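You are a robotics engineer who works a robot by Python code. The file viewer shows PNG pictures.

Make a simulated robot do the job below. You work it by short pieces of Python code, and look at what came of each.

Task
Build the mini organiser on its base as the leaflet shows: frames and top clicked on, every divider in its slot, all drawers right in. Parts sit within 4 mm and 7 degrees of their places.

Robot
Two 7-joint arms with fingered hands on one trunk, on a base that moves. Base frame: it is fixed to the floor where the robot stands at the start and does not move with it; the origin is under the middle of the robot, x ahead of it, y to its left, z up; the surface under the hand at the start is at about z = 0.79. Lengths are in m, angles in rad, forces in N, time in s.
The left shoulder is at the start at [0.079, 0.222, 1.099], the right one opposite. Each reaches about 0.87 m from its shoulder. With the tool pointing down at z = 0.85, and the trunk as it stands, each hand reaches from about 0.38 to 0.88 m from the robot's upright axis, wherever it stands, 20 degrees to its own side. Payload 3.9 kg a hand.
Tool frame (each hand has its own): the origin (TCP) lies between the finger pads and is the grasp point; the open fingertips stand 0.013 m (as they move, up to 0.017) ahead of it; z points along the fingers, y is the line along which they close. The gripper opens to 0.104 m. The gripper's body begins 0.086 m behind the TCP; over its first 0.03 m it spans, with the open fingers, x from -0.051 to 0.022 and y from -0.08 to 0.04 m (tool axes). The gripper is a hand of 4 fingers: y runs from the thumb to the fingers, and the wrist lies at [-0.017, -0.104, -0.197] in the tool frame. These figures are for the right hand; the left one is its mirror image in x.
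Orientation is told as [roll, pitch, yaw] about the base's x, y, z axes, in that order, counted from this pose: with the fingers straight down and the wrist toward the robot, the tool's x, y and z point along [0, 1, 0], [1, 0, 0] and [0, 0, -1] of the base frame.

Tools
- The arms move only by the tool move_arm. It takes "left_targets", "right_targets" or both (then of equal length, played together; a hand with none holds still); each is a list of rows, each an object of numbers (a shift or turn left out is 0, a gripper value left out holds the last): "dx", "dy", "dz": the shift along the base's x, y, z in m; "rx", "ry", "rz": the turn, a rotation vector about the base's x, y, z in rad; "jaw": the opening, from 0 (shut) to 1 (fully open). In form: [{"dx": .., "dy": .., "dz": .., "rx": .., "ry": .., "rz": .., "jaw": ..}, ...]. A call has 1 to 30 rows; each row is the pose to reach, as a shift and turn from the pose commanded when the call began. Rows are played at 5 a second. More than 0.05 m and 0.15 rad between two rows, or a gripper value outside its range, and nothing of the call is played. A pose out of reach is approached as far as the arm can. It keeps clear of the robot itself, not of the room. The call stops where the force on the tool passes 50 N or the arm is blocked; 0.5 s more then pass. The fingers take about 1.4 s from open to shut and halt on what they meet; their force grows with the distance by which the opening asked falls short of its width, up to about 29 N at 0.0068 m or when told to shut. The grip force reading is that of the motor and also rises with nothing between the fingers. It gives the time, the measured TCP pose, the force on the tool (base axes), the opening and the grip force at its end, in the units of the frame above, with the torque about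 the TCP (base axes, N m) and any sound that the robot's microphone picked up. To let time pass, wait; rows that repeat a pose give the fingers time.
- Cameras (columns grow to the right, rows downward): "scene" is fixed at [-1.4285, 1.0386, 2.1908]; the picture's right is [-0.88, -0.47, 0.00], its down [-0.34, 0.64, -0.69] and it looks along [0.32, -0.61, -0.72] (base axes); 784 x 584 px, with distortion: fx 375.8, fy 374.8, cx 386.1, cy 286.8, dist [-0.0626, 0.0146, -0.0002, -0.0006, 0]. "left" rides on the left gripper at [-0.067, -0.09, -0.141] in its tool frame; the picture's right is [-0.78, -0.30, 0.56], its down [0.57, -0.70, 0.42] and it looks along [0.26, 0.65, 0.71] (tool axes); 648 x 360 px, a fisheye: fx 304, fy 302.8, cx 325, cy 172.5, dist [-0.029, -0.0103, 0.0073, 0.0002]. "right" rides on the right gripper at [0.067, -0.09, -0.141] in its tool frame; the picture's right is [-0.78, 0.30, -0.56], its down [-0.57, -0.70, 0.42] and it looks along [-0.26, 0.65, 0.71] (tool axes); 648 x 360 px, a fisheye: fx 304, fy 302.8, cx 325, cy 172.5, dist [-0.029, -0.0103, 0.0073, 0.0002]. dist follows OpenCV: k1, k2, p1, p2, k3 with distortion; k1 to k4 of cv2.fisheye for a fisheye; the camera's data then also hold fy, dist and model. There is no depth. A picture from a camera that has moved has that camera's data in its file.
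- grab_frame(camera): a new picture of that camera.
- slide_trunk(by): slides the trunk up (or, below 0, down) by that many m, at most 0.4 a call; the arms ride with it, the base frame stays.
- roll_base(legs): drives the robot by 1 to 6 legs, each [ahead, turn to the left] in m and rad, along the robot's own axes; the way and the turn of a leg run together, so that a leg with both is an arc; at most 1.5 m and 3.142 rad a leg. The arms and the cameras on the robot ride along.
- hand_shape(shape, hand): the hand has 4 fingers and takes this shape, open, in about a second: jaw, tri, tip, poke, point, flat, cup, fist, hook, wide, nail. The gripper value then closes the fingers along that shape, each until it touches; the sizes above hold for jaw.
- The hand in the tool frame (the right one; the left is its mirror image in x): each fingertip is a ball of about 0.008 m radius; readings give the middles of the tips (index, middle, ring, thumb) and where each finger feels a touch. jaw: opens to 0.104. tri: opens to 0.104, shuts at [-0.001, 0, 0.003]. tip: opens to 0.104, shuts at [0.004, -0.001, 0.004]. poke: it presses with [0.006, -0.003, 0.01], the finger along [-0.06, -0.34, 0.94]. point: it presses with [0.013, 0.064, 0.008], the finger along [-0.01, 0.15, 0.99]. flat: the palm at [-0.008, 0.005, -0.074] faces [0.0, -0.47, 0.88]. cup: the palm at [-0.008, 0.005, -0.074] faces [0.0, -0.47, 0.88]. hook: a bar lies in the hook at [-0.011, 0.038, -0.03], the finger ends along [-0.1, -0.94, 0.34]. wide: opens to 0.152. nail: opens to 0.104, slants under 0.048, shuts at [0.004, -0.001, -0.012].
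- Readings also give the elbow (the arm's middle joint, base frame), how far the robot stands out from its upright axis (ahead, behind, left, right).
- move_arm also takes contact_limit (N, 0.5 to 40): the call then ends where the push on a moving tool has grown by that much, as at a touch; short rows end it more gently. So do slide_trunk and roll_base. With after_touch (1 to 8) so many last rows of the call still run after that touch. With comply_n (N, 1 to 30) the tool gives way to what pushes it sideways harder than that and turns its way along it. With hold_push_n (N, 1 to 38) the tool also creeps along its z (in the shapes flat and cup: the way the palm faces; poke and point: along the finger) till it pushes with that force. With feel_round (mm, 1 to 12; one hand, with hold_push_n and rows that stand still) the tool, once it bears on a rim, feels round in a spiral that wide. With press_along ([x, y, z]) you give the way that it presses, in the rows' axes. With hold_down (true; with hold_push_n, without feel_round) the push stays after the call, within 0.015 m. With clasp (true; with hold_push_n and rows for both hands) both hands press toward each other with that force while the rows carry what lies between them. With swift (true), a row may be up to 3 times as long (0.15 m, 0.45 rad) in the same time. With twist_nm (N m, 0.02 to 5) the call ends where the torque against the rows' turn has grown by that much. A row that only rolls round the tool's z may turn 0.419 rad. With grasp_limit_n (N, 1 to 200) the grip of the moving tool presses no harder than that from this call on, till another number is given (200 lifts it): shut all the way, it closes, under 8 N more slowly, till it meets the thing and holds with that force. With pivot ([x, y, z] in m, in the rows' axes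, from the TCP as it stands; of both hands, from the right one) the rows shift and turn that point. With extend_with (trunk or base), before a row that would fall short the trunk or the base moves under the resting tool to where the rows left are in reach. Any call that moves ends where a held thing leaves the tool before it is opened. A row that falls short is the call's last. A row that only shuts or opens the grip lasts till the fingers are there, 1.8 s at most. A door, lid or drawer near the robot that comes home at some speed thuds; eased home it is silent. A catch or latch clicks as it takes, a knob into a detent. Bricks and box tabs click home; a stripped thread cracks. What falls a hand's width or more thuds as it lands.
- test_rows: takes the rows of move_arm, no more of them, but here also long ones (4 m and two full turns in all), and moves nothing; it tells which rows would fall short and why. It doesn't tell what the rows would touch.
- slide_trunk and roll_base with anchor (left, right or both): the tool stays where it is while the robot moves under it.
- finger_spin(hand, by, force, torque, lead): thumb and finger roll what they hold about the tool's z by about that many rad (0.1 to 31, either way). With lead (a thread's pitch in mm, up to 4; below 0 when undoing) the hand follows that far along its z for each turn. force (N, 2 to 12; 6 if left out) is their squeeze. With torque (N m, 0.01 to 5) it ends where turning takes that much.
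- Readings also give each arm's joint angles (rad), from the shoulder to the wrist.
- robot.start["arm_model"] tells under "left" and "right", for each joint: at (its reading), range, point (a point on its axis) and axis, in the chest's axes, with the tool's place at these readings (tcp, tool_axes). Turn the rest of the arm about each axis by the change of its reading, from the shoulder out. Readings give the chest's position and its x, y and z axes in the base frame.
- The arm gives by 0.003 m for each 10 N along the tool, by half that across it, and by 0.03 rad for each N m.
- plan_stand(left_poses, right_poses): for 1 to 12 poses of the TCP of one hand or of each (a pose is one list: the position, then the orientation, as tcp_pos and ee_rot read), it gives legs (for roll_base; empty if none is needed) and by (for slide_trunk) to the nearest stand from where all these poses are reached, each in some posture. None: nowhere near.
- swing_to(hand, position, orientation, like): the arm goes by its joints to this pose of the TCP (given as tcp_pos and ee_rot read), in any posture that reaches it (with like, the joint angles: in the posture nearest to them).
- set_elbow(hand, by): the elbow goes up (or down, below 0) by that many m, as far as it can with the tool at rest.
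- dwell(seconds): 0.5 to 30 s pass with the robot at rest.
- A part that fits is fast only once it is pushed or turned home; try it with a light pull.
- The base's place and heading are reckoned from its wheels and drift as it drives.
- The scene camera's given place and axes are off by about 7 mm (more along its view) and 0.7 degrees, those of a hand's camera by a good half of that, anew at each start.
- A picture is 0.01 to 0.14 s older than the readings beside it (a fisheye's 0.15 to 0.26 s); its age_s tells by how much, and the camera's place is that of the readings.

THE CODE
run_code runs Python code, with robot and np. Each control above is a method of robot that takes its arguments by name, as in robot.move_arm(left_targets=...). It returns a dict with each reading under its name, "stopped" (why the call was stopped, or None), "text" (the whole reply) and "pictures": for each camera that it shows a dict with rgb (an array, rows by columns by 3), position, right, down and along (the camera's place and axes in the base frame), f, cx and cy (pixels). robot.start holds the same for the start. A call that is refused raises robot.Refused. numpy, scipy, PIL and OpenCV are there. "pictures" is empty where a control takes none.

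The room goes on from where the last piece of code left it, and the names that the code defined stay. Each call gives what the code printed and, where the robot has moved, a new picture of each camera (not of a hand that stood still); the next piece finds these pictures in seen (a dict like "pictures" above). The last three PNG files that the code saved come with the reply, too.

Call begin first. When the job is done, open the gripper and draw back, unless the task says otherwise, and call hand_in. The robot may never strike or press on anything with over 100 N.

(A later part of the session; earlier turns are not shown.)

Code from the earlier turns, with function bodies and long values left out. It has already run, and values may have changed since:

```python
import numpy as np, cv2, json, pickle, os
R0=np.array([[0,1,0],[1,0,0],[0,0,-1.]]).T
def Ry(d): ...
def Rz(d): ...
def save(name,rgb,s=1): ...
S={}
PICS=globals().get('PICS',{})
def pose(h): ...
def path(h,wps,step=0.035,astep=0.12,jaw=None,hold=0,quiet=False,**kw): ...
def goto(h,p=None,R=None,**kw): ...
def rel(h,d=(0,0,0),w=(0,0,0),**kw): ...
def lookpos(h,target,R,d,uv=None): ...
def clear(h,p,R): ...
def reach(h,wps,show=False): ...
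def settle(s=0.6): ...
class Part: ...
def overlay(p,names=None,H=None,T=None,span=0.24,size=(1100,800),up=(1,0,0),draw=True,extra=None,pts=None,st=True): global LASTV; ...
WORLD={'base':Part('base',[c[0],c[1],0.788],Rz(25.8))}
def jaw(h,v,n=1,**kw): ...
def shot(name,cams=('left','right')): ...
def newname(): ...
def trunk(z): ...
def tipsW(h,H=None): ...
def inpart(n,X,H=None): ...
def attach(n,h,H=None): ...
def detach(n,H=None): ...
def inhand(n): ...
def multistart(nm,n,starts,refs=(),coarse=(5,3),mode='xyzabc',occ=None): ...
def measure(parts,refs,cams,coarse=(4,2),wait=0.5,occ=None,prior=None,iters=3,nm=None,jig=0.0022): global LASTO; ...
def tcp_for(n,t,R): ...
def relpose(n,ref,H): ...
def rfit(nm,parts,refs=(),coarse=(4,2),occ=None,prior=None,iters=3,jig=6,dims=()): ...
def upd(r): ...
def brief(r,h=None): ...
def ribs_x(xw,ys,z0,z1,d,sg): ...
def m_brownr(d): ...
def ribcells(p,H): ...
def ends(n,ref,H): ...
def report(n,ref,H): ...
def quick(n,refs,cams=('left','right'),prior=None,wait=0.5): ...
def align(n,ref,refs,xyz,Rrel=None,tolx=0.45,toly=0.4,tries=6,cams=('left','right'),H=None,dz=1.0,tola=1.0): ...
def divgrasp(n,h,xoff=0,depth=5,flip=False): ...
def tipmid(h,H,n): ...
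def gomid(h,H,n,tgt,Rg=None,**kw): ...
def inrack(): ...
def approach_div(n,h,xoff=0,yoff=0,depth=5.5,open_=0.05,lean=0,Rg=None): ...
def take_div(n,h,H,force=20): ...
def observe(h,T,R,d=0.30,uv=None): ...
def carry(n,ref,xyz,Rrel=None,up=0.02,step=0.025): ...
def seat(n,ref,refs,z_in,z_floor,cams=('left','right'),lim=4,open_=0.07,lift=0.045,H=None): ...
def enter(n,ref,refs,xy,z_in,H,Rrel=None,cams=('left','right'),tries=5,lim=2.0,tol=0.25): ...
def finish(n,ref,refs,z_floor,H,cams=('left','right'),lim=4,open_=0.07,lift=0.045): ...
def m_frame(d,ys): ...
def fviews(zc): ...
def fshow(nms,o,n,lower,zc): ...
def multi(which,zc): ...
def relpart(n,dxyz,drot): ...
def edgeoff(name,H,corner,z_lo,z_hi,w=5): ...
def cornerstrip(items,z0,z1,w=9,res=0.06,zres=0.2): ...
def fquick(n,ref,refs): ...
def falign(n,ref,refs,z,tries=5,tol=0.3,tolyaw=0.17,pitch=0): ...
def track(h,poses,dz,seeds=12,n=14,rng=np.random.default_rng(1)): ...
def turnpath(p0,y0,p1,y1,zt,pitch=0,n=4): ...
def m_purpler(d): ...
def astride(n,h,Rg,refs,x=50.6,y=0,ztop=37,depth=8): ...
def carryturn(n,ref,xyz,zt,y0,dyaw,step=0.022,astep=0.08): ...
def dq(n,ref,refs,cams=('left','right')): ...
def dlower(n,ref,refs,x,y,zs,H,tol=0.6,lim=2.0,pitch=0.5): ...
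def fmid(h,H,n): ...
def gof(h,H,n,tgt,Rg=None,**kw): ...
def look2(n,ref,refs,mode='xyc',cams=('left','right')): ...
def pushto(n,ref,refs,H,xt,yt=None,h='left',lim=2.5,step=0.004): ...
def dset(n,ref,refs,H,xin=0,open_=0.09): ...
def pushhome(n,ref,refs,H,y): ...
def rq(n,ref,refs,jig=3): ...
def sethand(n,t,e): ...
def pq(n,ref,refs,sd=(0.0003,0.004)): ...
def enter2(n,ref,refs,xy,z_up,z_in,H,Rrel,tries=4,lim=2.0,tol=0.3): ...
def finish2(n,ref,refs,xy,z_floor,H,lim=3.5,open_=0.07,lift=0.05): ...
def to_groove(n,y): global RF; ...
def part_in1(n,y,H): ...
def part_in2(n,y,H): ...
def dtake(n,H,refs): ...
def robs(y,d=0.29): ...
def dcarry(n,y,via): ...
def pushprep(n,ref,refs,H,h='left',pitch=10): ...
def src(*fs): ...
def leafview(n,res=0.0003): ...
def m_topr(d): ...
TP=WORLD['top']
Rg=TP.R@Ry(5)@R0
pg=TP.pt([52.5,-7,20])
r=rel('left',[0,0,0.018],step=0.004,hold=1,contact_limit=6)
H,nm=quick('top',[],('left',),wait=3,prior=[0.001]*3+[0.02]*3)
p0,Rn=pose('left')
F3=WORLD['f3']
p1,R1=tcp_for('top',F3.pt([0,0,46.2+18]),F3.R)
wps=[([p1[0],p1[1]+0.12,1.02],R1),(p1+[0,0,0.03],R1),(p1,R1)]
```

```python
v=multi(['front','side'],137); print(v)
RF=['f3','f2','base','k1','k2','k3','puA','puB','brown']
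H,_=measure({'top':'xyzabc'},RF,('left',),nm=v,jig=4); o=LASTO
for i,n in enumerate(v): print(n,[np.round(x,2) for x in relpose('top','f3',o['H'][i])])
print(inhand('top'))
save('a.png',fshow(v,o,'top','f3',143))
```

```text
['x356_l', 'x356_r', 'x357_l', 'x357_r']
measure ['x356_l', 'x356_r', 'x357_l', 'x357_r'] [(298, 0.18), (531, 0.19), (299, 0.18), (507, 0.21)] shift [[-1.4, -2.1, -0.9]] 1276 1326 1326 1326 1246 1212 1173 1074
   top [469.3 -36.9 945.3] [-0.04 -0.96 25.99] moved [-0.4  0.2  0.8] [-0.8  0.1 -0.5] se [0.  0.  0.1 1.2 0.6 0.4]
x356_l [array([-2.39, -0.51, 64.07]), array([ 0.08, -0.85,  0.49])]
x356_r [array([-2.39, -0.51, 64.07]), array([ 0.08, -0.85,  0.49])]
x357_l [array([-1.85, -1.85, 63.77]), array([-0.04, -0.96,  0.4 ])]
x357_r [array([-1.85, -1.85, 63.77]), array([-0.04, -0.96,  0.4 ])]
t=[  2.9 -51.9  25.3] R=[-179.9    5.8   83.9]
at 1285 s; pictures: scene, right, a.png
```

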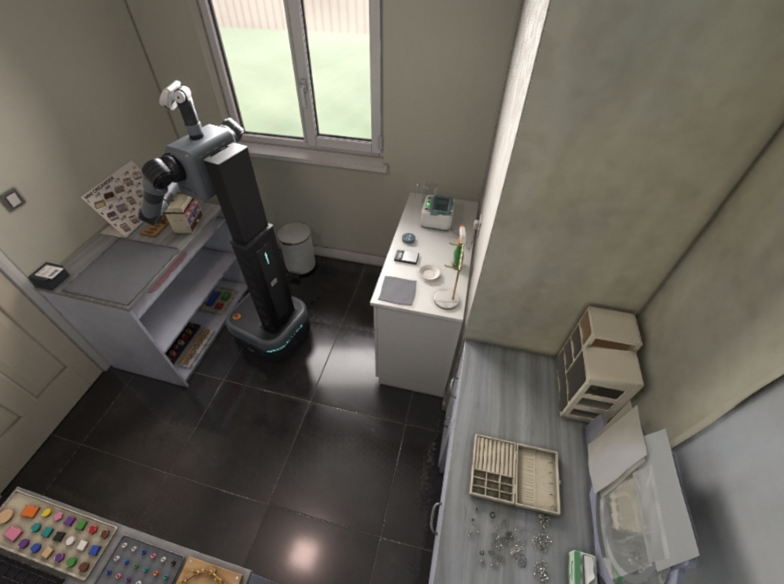

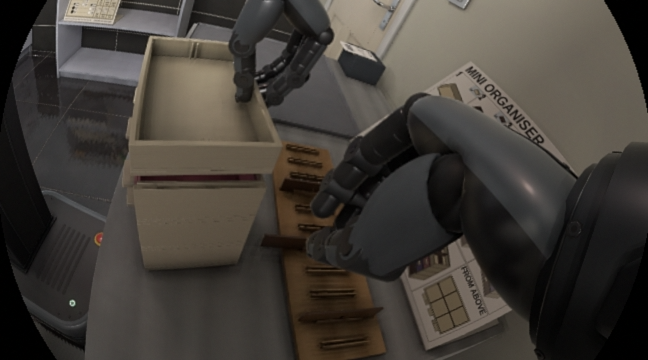

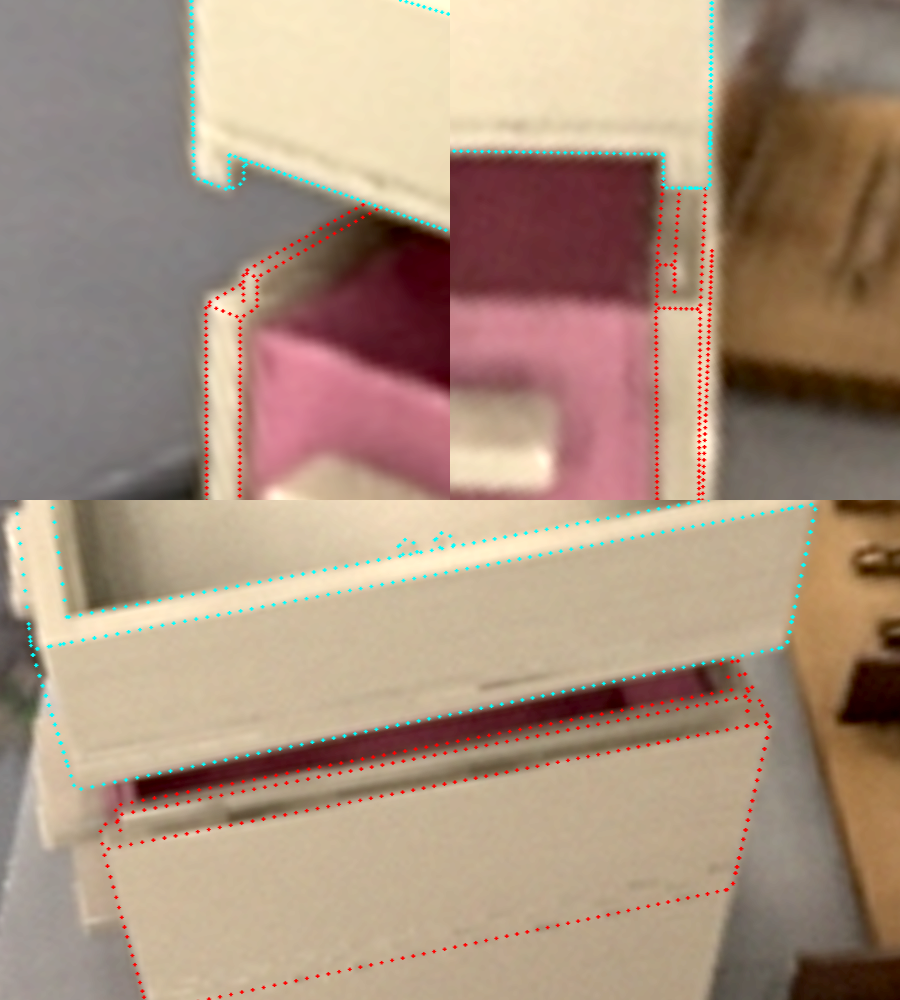

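```python
def joint(v,jig=0):
    for n in v: PICS[n]['sid']={'left':v[0]}
    H,_=measure({'top':'xyzabc'},RF,('left',),nm=v,jig=jig,coarse=(2.5,)); o=LASTO
    t,a=relpose('top','f3',o['H'][0]); print('joint',np.round(t,2),np.round(a,2),inhand('top')); return o,t,a
o,t,a=joint(v)
Bs=WORLD['f3']
relpart('top',[-t[0],-t[1],53.7-t[2]],-a)
v=multi(['side','front'],137); o,t,a=joint(v)
save('a.png',fshow(v,o,'top','f3',138))
```

```text
measure ['x356_l', 'x356_r', 'x357_l', 'x357_r'] [(297, 0.18), (539, 0.2), (297, 0.17), (507, 0.21)] shift [[-1.7, -0.9, -1.7]] 1315 1306 1313 1309
   top [469.  -35.8 944.6] [ 0.13 -0.78 26.14] moved [ 0. -0. -0.] [ 0.1  0.  -0. ] se [0.  0.  0.1 1.5 0.7 0.4]
joint [-1.65 -0.71 63.1 ] [ 0.13 -0.78  0.55] t=[  2.9 -51.9  25.3] R=[-179.9    5.7   83.9]
measure ['x358_l', 'x358_r', 'x359_l', 'x359_r'] [(292, 0.33), (468, 0.2), (292, 0.3), (508, 0.2)] shift [[-0.6, -0.1, -0.7]] 1166 1200 1196 1203
   top [469.4 -33.9 935.3] [ 0.16 -0.4  25.34] moved [ 0.3 -0.2  0.3] [-0.4  0.1  0.3] se [0.  0.1 0.1 1.5 0.7 0.5]
joint [-0.49  0.87 53.84] [ 0.16 -0.4  -0.25] t=[  3.2 -52.1  25.7] R=[-179.8    6.1   84.2]
at 1290 s; pictures: scene, right, left, a.png
```

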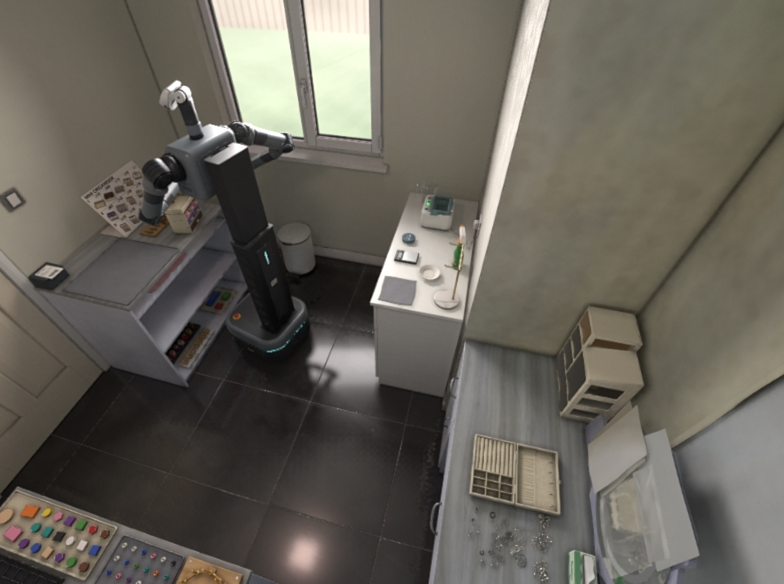

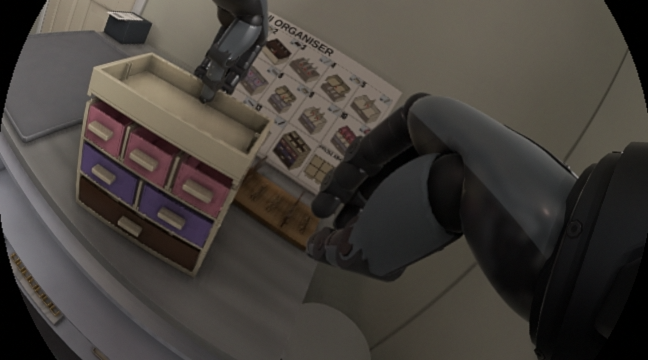

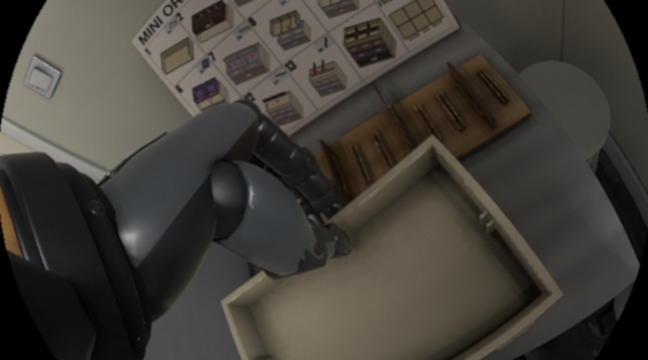

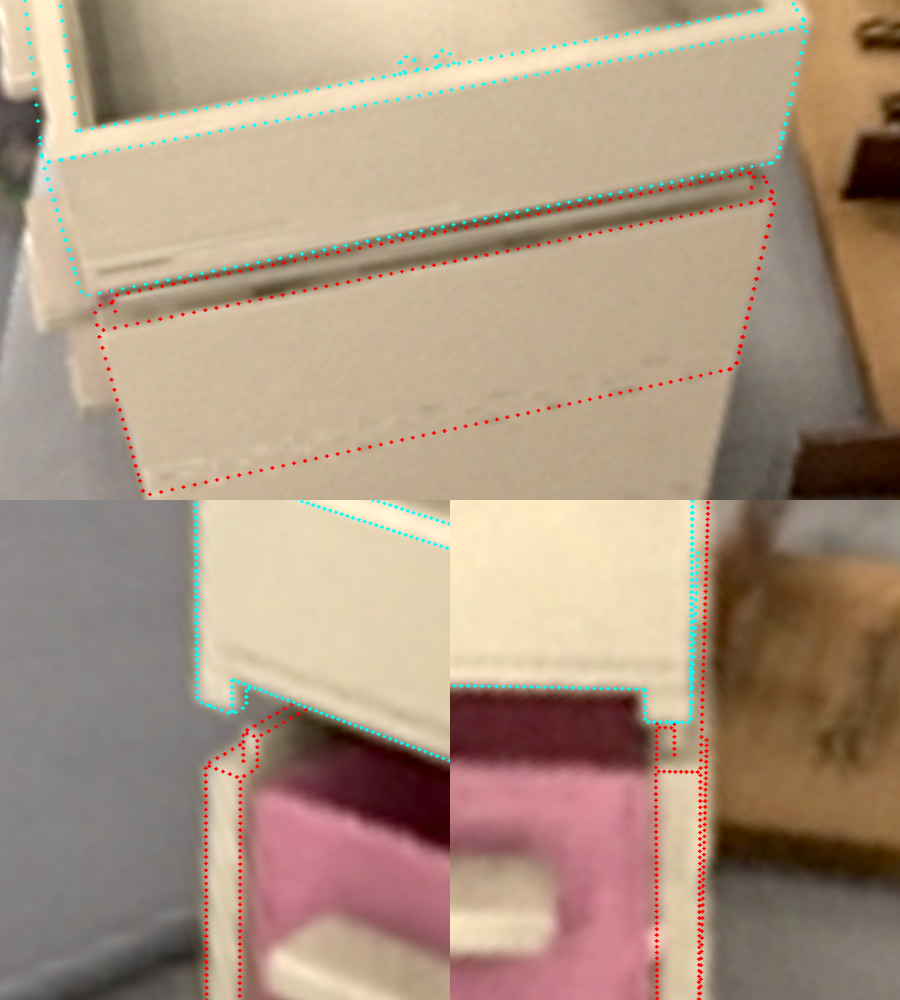

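```python
relpart('top',[-t[0]*0.8,-t[1]*0.8,0],-a*0.8)
out=falign('top','f3',RF,53.5,tries=4)
v=list(out[1])+multi(['side'],137); o,t,a=joint(v)
save('a.png',fshow(v,o,'top','f3',138))
```

```text
x360_l [0.2, 0.18] t=[  3.8 -51.8  25.8] R=[-179.8    6.1   84.8]  rel [-2.23  0.47 55.1 ] [-0.06 -0.09 -0.47]
x361_l [0.19, 0.18] t=[  3.8 -51.8  25.9] R=[-179.8    6.2   84.9]  rel [-0.33  0.06 52.83] [-0.09 -0.18 -0.54]
x362_l [0.19, 0.2] t=[  3.8 -51.8  25.9] R=[-179.8    6.2   84.9]  rel [ 0.94  0.52 51.6 ] [-0.01 -0.34  0.05]
x363_l [0.2, 0.18] t=[  4.8 -51.5  26.2] R=[-179.5    6.7   85.8]  rel [-0.12 -0.08 53.64] [ 0.06 -0.37 -0.98]
x364_l [0.19, 0.2] t=[  5.3 -51.2  26.6] R=[-179.9    7.    86.4]  rel [ 1.42  1.59 53.21] [-0.39 -0.31 -0.43]
measure ['x364_l', 'x364_r', 'x365_l', 'x365_r'] [(276, 0.26), (505, 0.2), (276, 0.25), (459, 0.19)] shift [[-1.3, -0.2, -0.6]] 1223 1230 1229 1223
   top [471.1 -32.5 934.5] [-0.56 -0.39 24.91] moved [ 0.1 -0.1 -0. ] [-0.1 -0.1  0.2] se [0.  0.1 0.1 1.5 0.7 0.5]
joint [ 1.68  1.31 53.  ] [-0.56 -0.39 -0.68] t=[  5.3 -51.3  26.6] R=[179.9   7.1  86.6]
at 1299 s; pictures: scene, right, a.png
```

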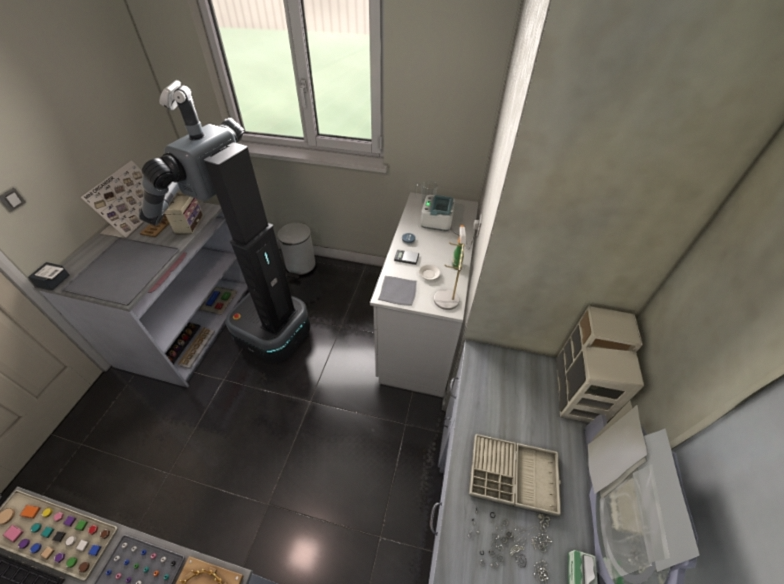

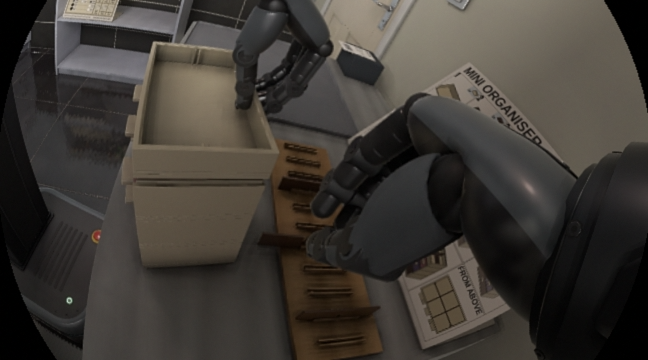

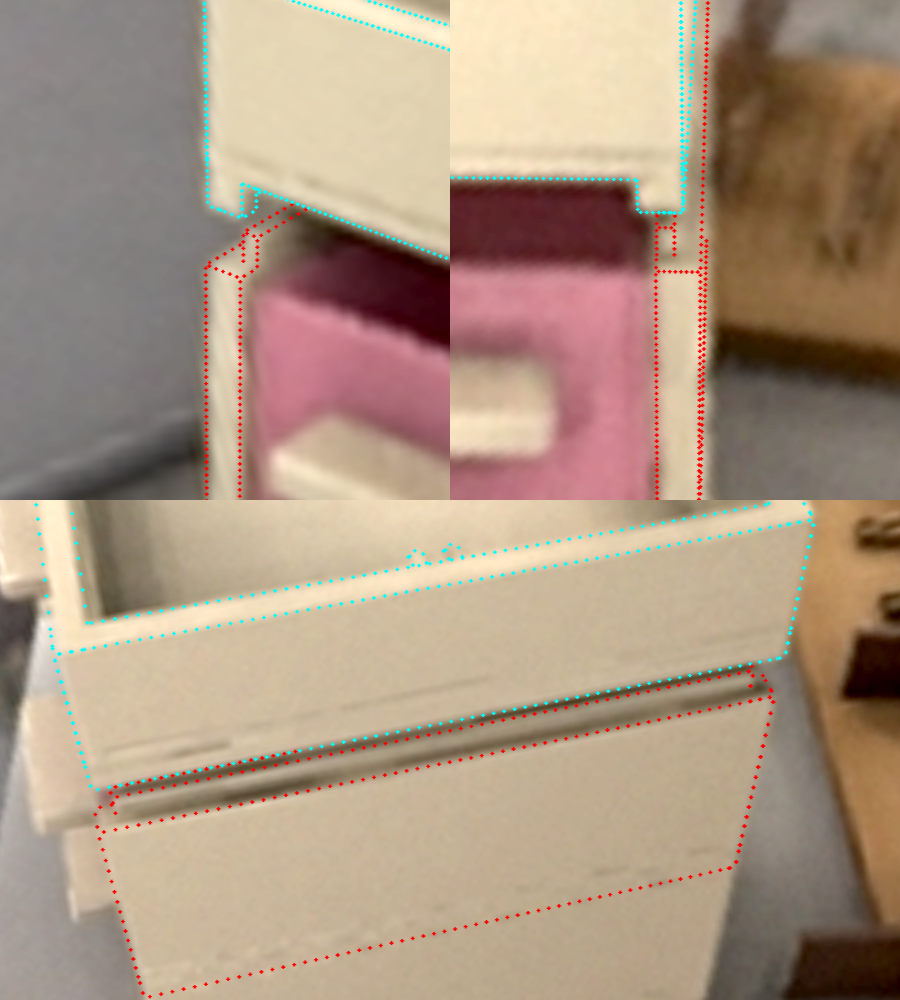

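```python
relpart('top',[-t[0]*0.7,-t[1]*0.7,0.5],-a*0.7)
T_,R_,d_,uv_=fviews(137)['diag']; observe('right',T_,R_,d_,uv_)
def falign2(n,ref,refs,z,tries=5,g=0.55,tol=0.35,tolyaw=0.22):
    for i in range(tries+1):
        H,nm,t,a=fquick(n,ref,refs)
        ok=np.abs(t[:2]).max()<tol and abs(a[2])<tolyaw and abs(a[0])<0.6 and abs(a[1])<0.7
        if ok or i==tries: break
        relpart(n,[-t[0]*g,-t[1]*g,(z-t[2])*g if abs(z-t[2])>1.2 else 0],-a*g)
    return H,nm,ok,t,a
H,nm,ok,t,a=falign2('top','f3',RF,53.2)
print(ok,S['left_fingertips'],S['left_joint angles'],S['chest position'])
save('a.png',overlay(nm[1],['top','f3'],H=H,size=(1200,800),span=0.22,T=F3.pt([-20,-20,45]),up=(0,0,1)))
```

```text
x366_l [0.17, 0.18] t=[  6.1 -51.1  26.6] R=[-179.8    7.1   87.3]  rel [ 0.4   1.5  53.36] [ 0.03 -0.18 -0.96]
x367_l [0.17, 0.18] t=[  6.1 -51.   26.6] R=[-179.8    7.3   87.4]  rel [ 1.17  0.11 53.08] [ 0.06 -0.3  -0.49]
x368_l [0.18, 0.18] t=[  6.3 -51.   26.6] R=[-179.8    7.2   87.6]  rel [ 0.31  0.98 53.14] [-0.02  0.07 -0.71]
x369_l [0.18, 0.18] t=[  5.9 -50.9  26.7] R=[179.9   7.2  87.4]  rel [ 0.26 -0.52 53.67] [-0.28  0.06  0.04]
x370_l [0.18, 0.18] t=[  5.9 -50.9  26.7] R=[179.9   7.2  87.4]  rel [ 0.22 -0.47 53.59] [-0.28  0.1   0.04]
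x371_l [0.18, 0.18] t=[  5.9 -50.9  26.6] R=[179.9   7.1  87.4]  rel [-0.62  0.45 52.63] [-0.29  0.16  0.06]
False [[-0.007, 0.0079, 0.0037], [0.0109, 0.0071, 0.0039], [0.0299, 0.0061, 0.0007], [0.0003, -0.0081, 0.0034]] [0.534, 0.234, -1.014, 1.609, 0.052, -1.627, 1.517] [0.0002, 0.0001, 1.3669]
at 1307 s; pictures: scene, right, a.png
```

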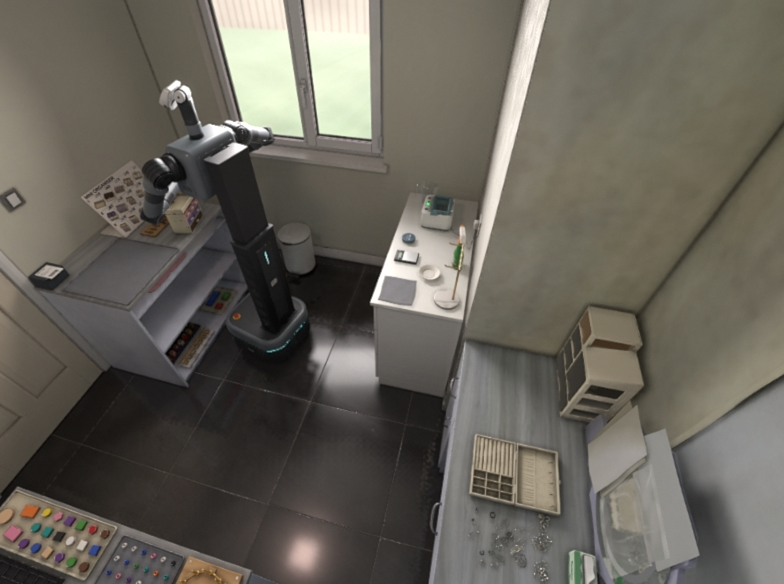

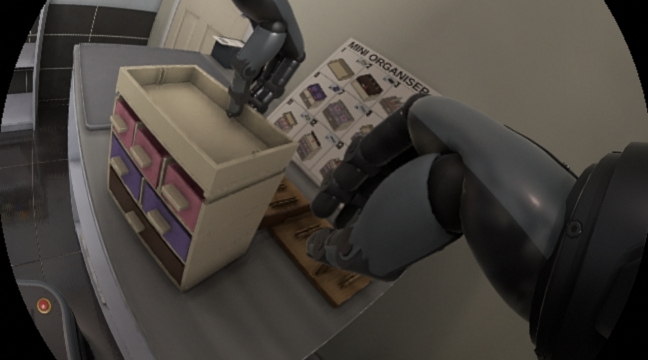

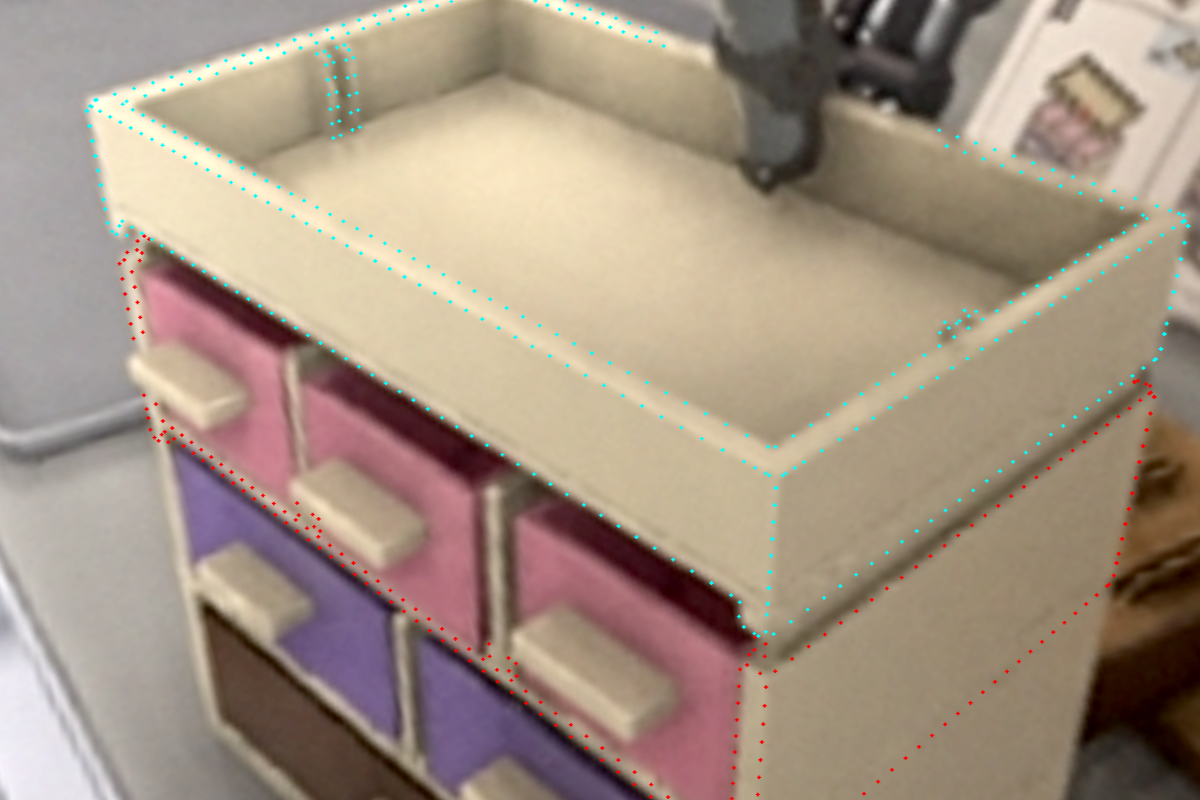

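```python
d=F3.R@np.array([0.55,-0.4,-1.6])*1e-3
p,R=pose('left')
r=path('left',[(p+d,R),(p+d+[0,0,-0.0065],R)],step=0.002,hold=1,contact_limit=3.5); print(r.get('heard'))
H,nm,t,a=fquick('top','f3',RF); print(S['left_mean force'])
print(np.round(inpart('f3',WORLD['top'].pt([[55,90,0],[55,-90,0],[-55,90,0],[-55,-90,0]],H)),1))
save('a.png',overlay(nm[1],['top','f3'],H=H,size=(1200,800),span=0.22,T=F3.pt([-20,-20,45]),up=(0,0,1),draw=False))
```

```text
t=1308.7 | STOP: stopped in row 6 (left hand): the force on the tool changed by as much as was asked; the commanded pose now li | l p=[523.8, -18.4, 949.3] rpy=[-0.6, 7.3, 22.9] F=[-1.5, -1.0, 0.3] gap=0.0 gf=28.9 | touch [[-8, 3, 4], [11, 1, 4], [29, 1, 1], [1, -3, 2]] | heard=snap
snap
x372_l [0.18, 0.16] t=[  6.3 -51.3  26.3] R=[179.9   7.3  87.6]  rel [-0.71 -0.85 47.98] [-0.26 -0.17 -0.14]
[-0.87, -0.28, 1.07]
[[ 54.5  89.   47.7]
 [ 54.1 -91.   48.5]
 [-55.5  89.3  47.4]
 [-55.9 -90.7  48.2]]
at 1309 s; pictures: scene, left, a.png
```

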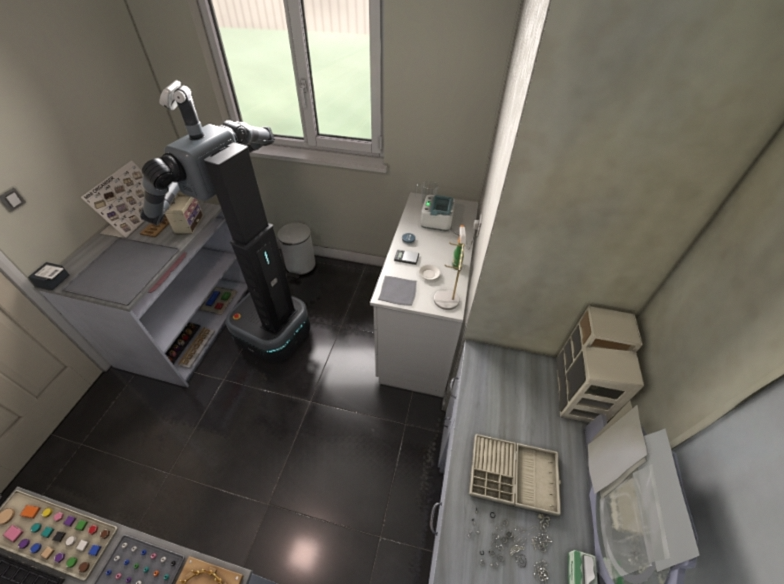

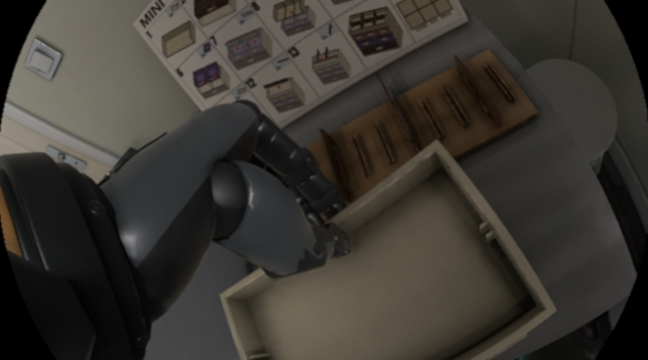

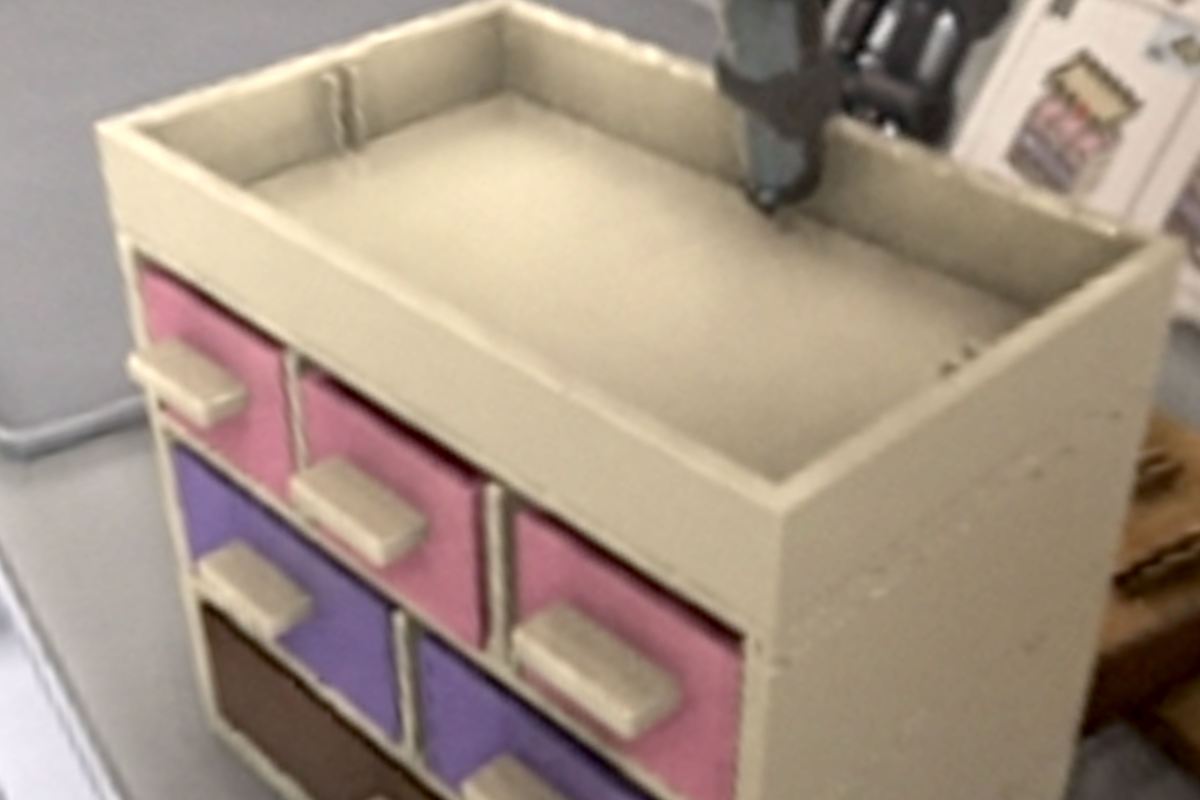

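```python
z0=pose('left')[0][2]
r=rel('left',[0,0,-0.005],step=0.001,hold=1,contact_limit=9); print(r.get('heard')); print(settle(0.6)['left_mean force'])
H,nm,t,a=fquick('top','f3',RF)
v=list(nm)
# unload, then pull lightly
for i in range(6):
    F=np.array(settle(0.5)['left_mean force']); print('F',F,pose('left')[0])
    if F[2]<-3.5: break
    r=rel('left',[0,0,0.0012],hold=1,quiet=True)
H,nm,t,a=fquick('top','f3',RF)
save('a.png',overlay(nm[1],['top','f3'],H=H,size=(1200,800),span=0.22,T=F3.pt([-20,-20,45]),up=(0,0,1)))
```

```text
t=1311.1 | STOP: stopped in row 6 (left hand): the force on the tool changed by as much as was asked; the commanded pose now li | l p=[524.3, -18.4, 949.3] rpy=[-0.6, 7.2, 22.9] F=[-1.7, -1.1, 1.0] gap=0.0 gf=28.9 | touch [[-6, 1, 4], [11, 2, 4], [30, 0, 1], [1, -3, 3]]
None
[-2.12, -0.12, 1.52]
x373_l [0.18, 0.17] t=[  6.3 -51.5  26.3] R=[179.9   7.3  87.7]  rel [-0.52 -0.74 47.74] [-0.26 -0.17 -0.24]
F [-1.97 -0.45  1.55] [ 0.5237 -0.0187  0.9493]
F [-2.68  0.25 -1.16] [ 0.524  -0.0178  0.9496]
F [-1.51  0.36 -4.16] [ 0.5239 -0.0178  0.9498]
x374_l [0.18, 0.16] t=[  6.5 -51.3  26.6] R=[179.9   7.3  87.9]  rel [-0.48 -0.74 47.42] [-0.26 -0.14 -0.46]
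at 1315 s; pictures: scene, a.png
```

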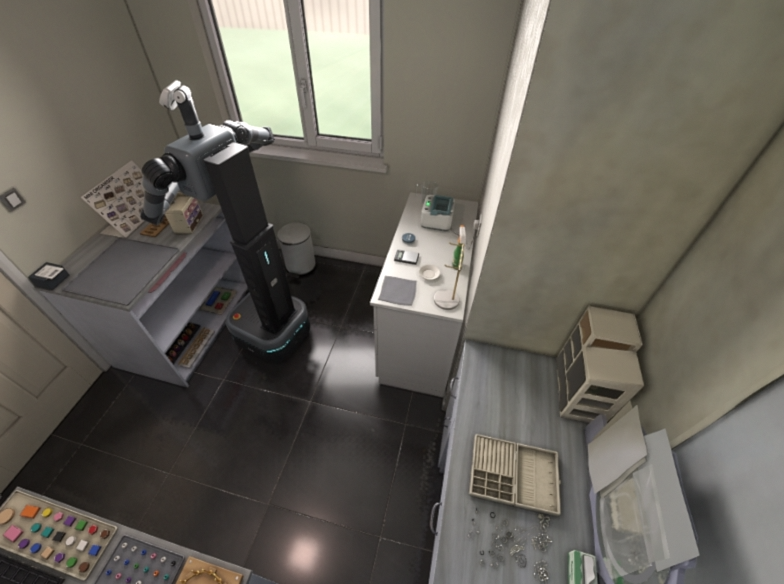

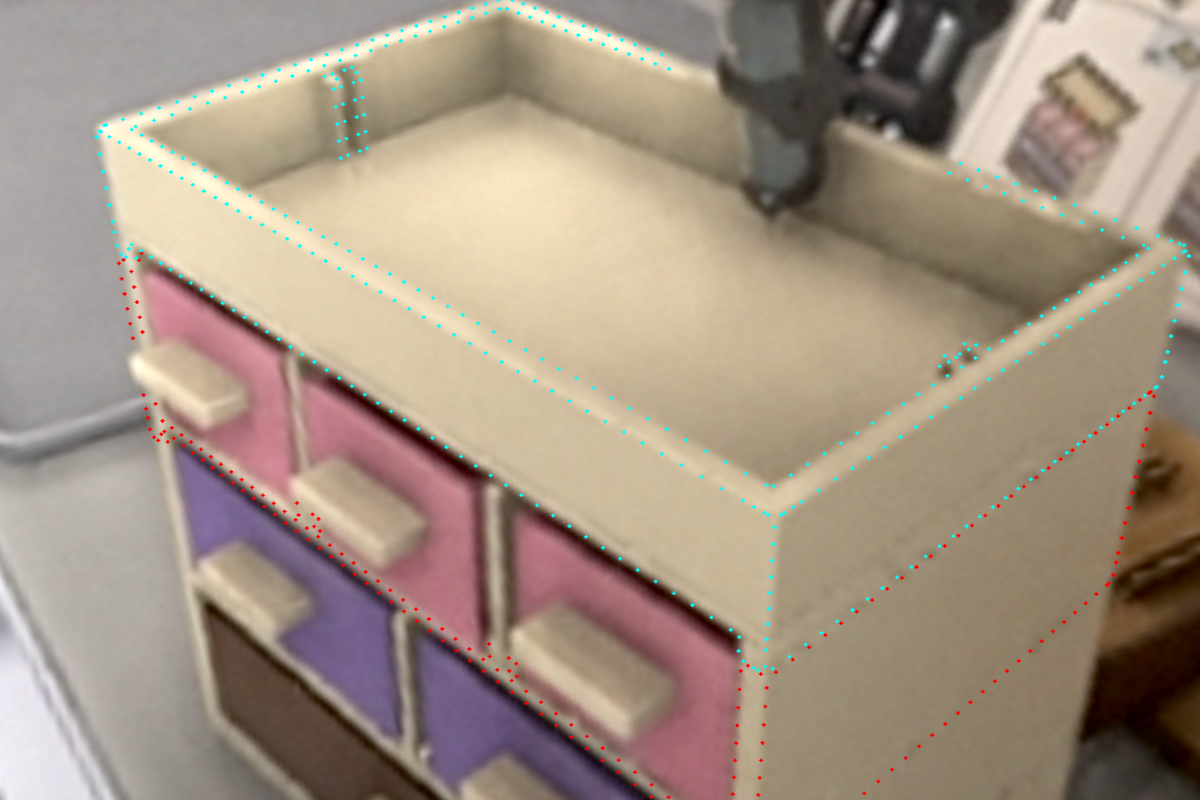

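```python
r=rel('left',[-0.0003,0,-0.0015],hold=1,quiet=True); print(settle(0.5)['left_mean force'])
detach('top',H)
r=jaw('left',0.16,2); brief(r,'left')
r=rel('left',[0,0,0.06],step=0.01,hold=1,contact_limit=3)
WORLD['top']=Part('topr',F3.pt([0,0,46.5]),F3.R)
p,R=pose('left'); wps=[(p+[-0.03,0.10,0.02],Rz(-10)@R0)]
if reach('left',wps): path('left',wps,hold=1)
v=multi(['diag','side','front'],137)
H,_=measure({'top':'xyzabc'},RF,('left',),nm=v,jig=3,coarse=(2.5,)); o=LASTO
print(relpose('top','f3',H))
save('a.png',fshow(v[2:],dict(o,H=o['H'][2:]),'top','f3',138))
save('b.png',overlay(v[-1],['top','f3'],H=o['H'][-1],size=(1200,900),span=0.24,T=F3.pt([-40,0,10]),up=(0,0,1),draw=False))
```

```text
[-1.46, 0.27, -0.7]
t=1317.6 | l p=[523.2, -19.2, 947.4] rpy=[-0.6, 7.2, 22.9] F=[0.55, 0.46, 0.66] gap=16.3 gf=0.0
t=1320.4 | l p=[523.8, -19.8, 1010.8] rpy=[-0.6, 7.0, 23.0] F=[1.3, -0.3, 0.2] gap=16.3 gf=0.1
t=1322.1 | l p=[493.2, 81.5, 1029.4] rpy=[-0.1, -0.2, -10.3] F=[0.0, 0.0, -0.8] gap=16.3 gf=0.0
measure ['x375_l', 'x375_r', 'x376_l', 'x376_r', 'x377_l', 'x377_r'] [(389, 0.19), (568, 0.16), (387, 0.2), (466, 0.2), (383, 0.16), (515, 0.22)] shift [[-1.5, -1.6, -1.3]] 1889 2074 2261 2269 2089 2213 2099
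   top [470.5 -34.8 928.8] [ 0.   -0.16 25.21] moved [ 0.3 -0.4  0.8] [ 0.1 -0.1 -0.4] se [0.1 0.1 0.1 0.6 0.7 0.5]
(array([ 0.1079, -0.4507, 47.3435]), array([ 0.0008, -0.1646, -0.3837]))
at 1328 s; pictures: scene, right, left, a.png, b.png
```

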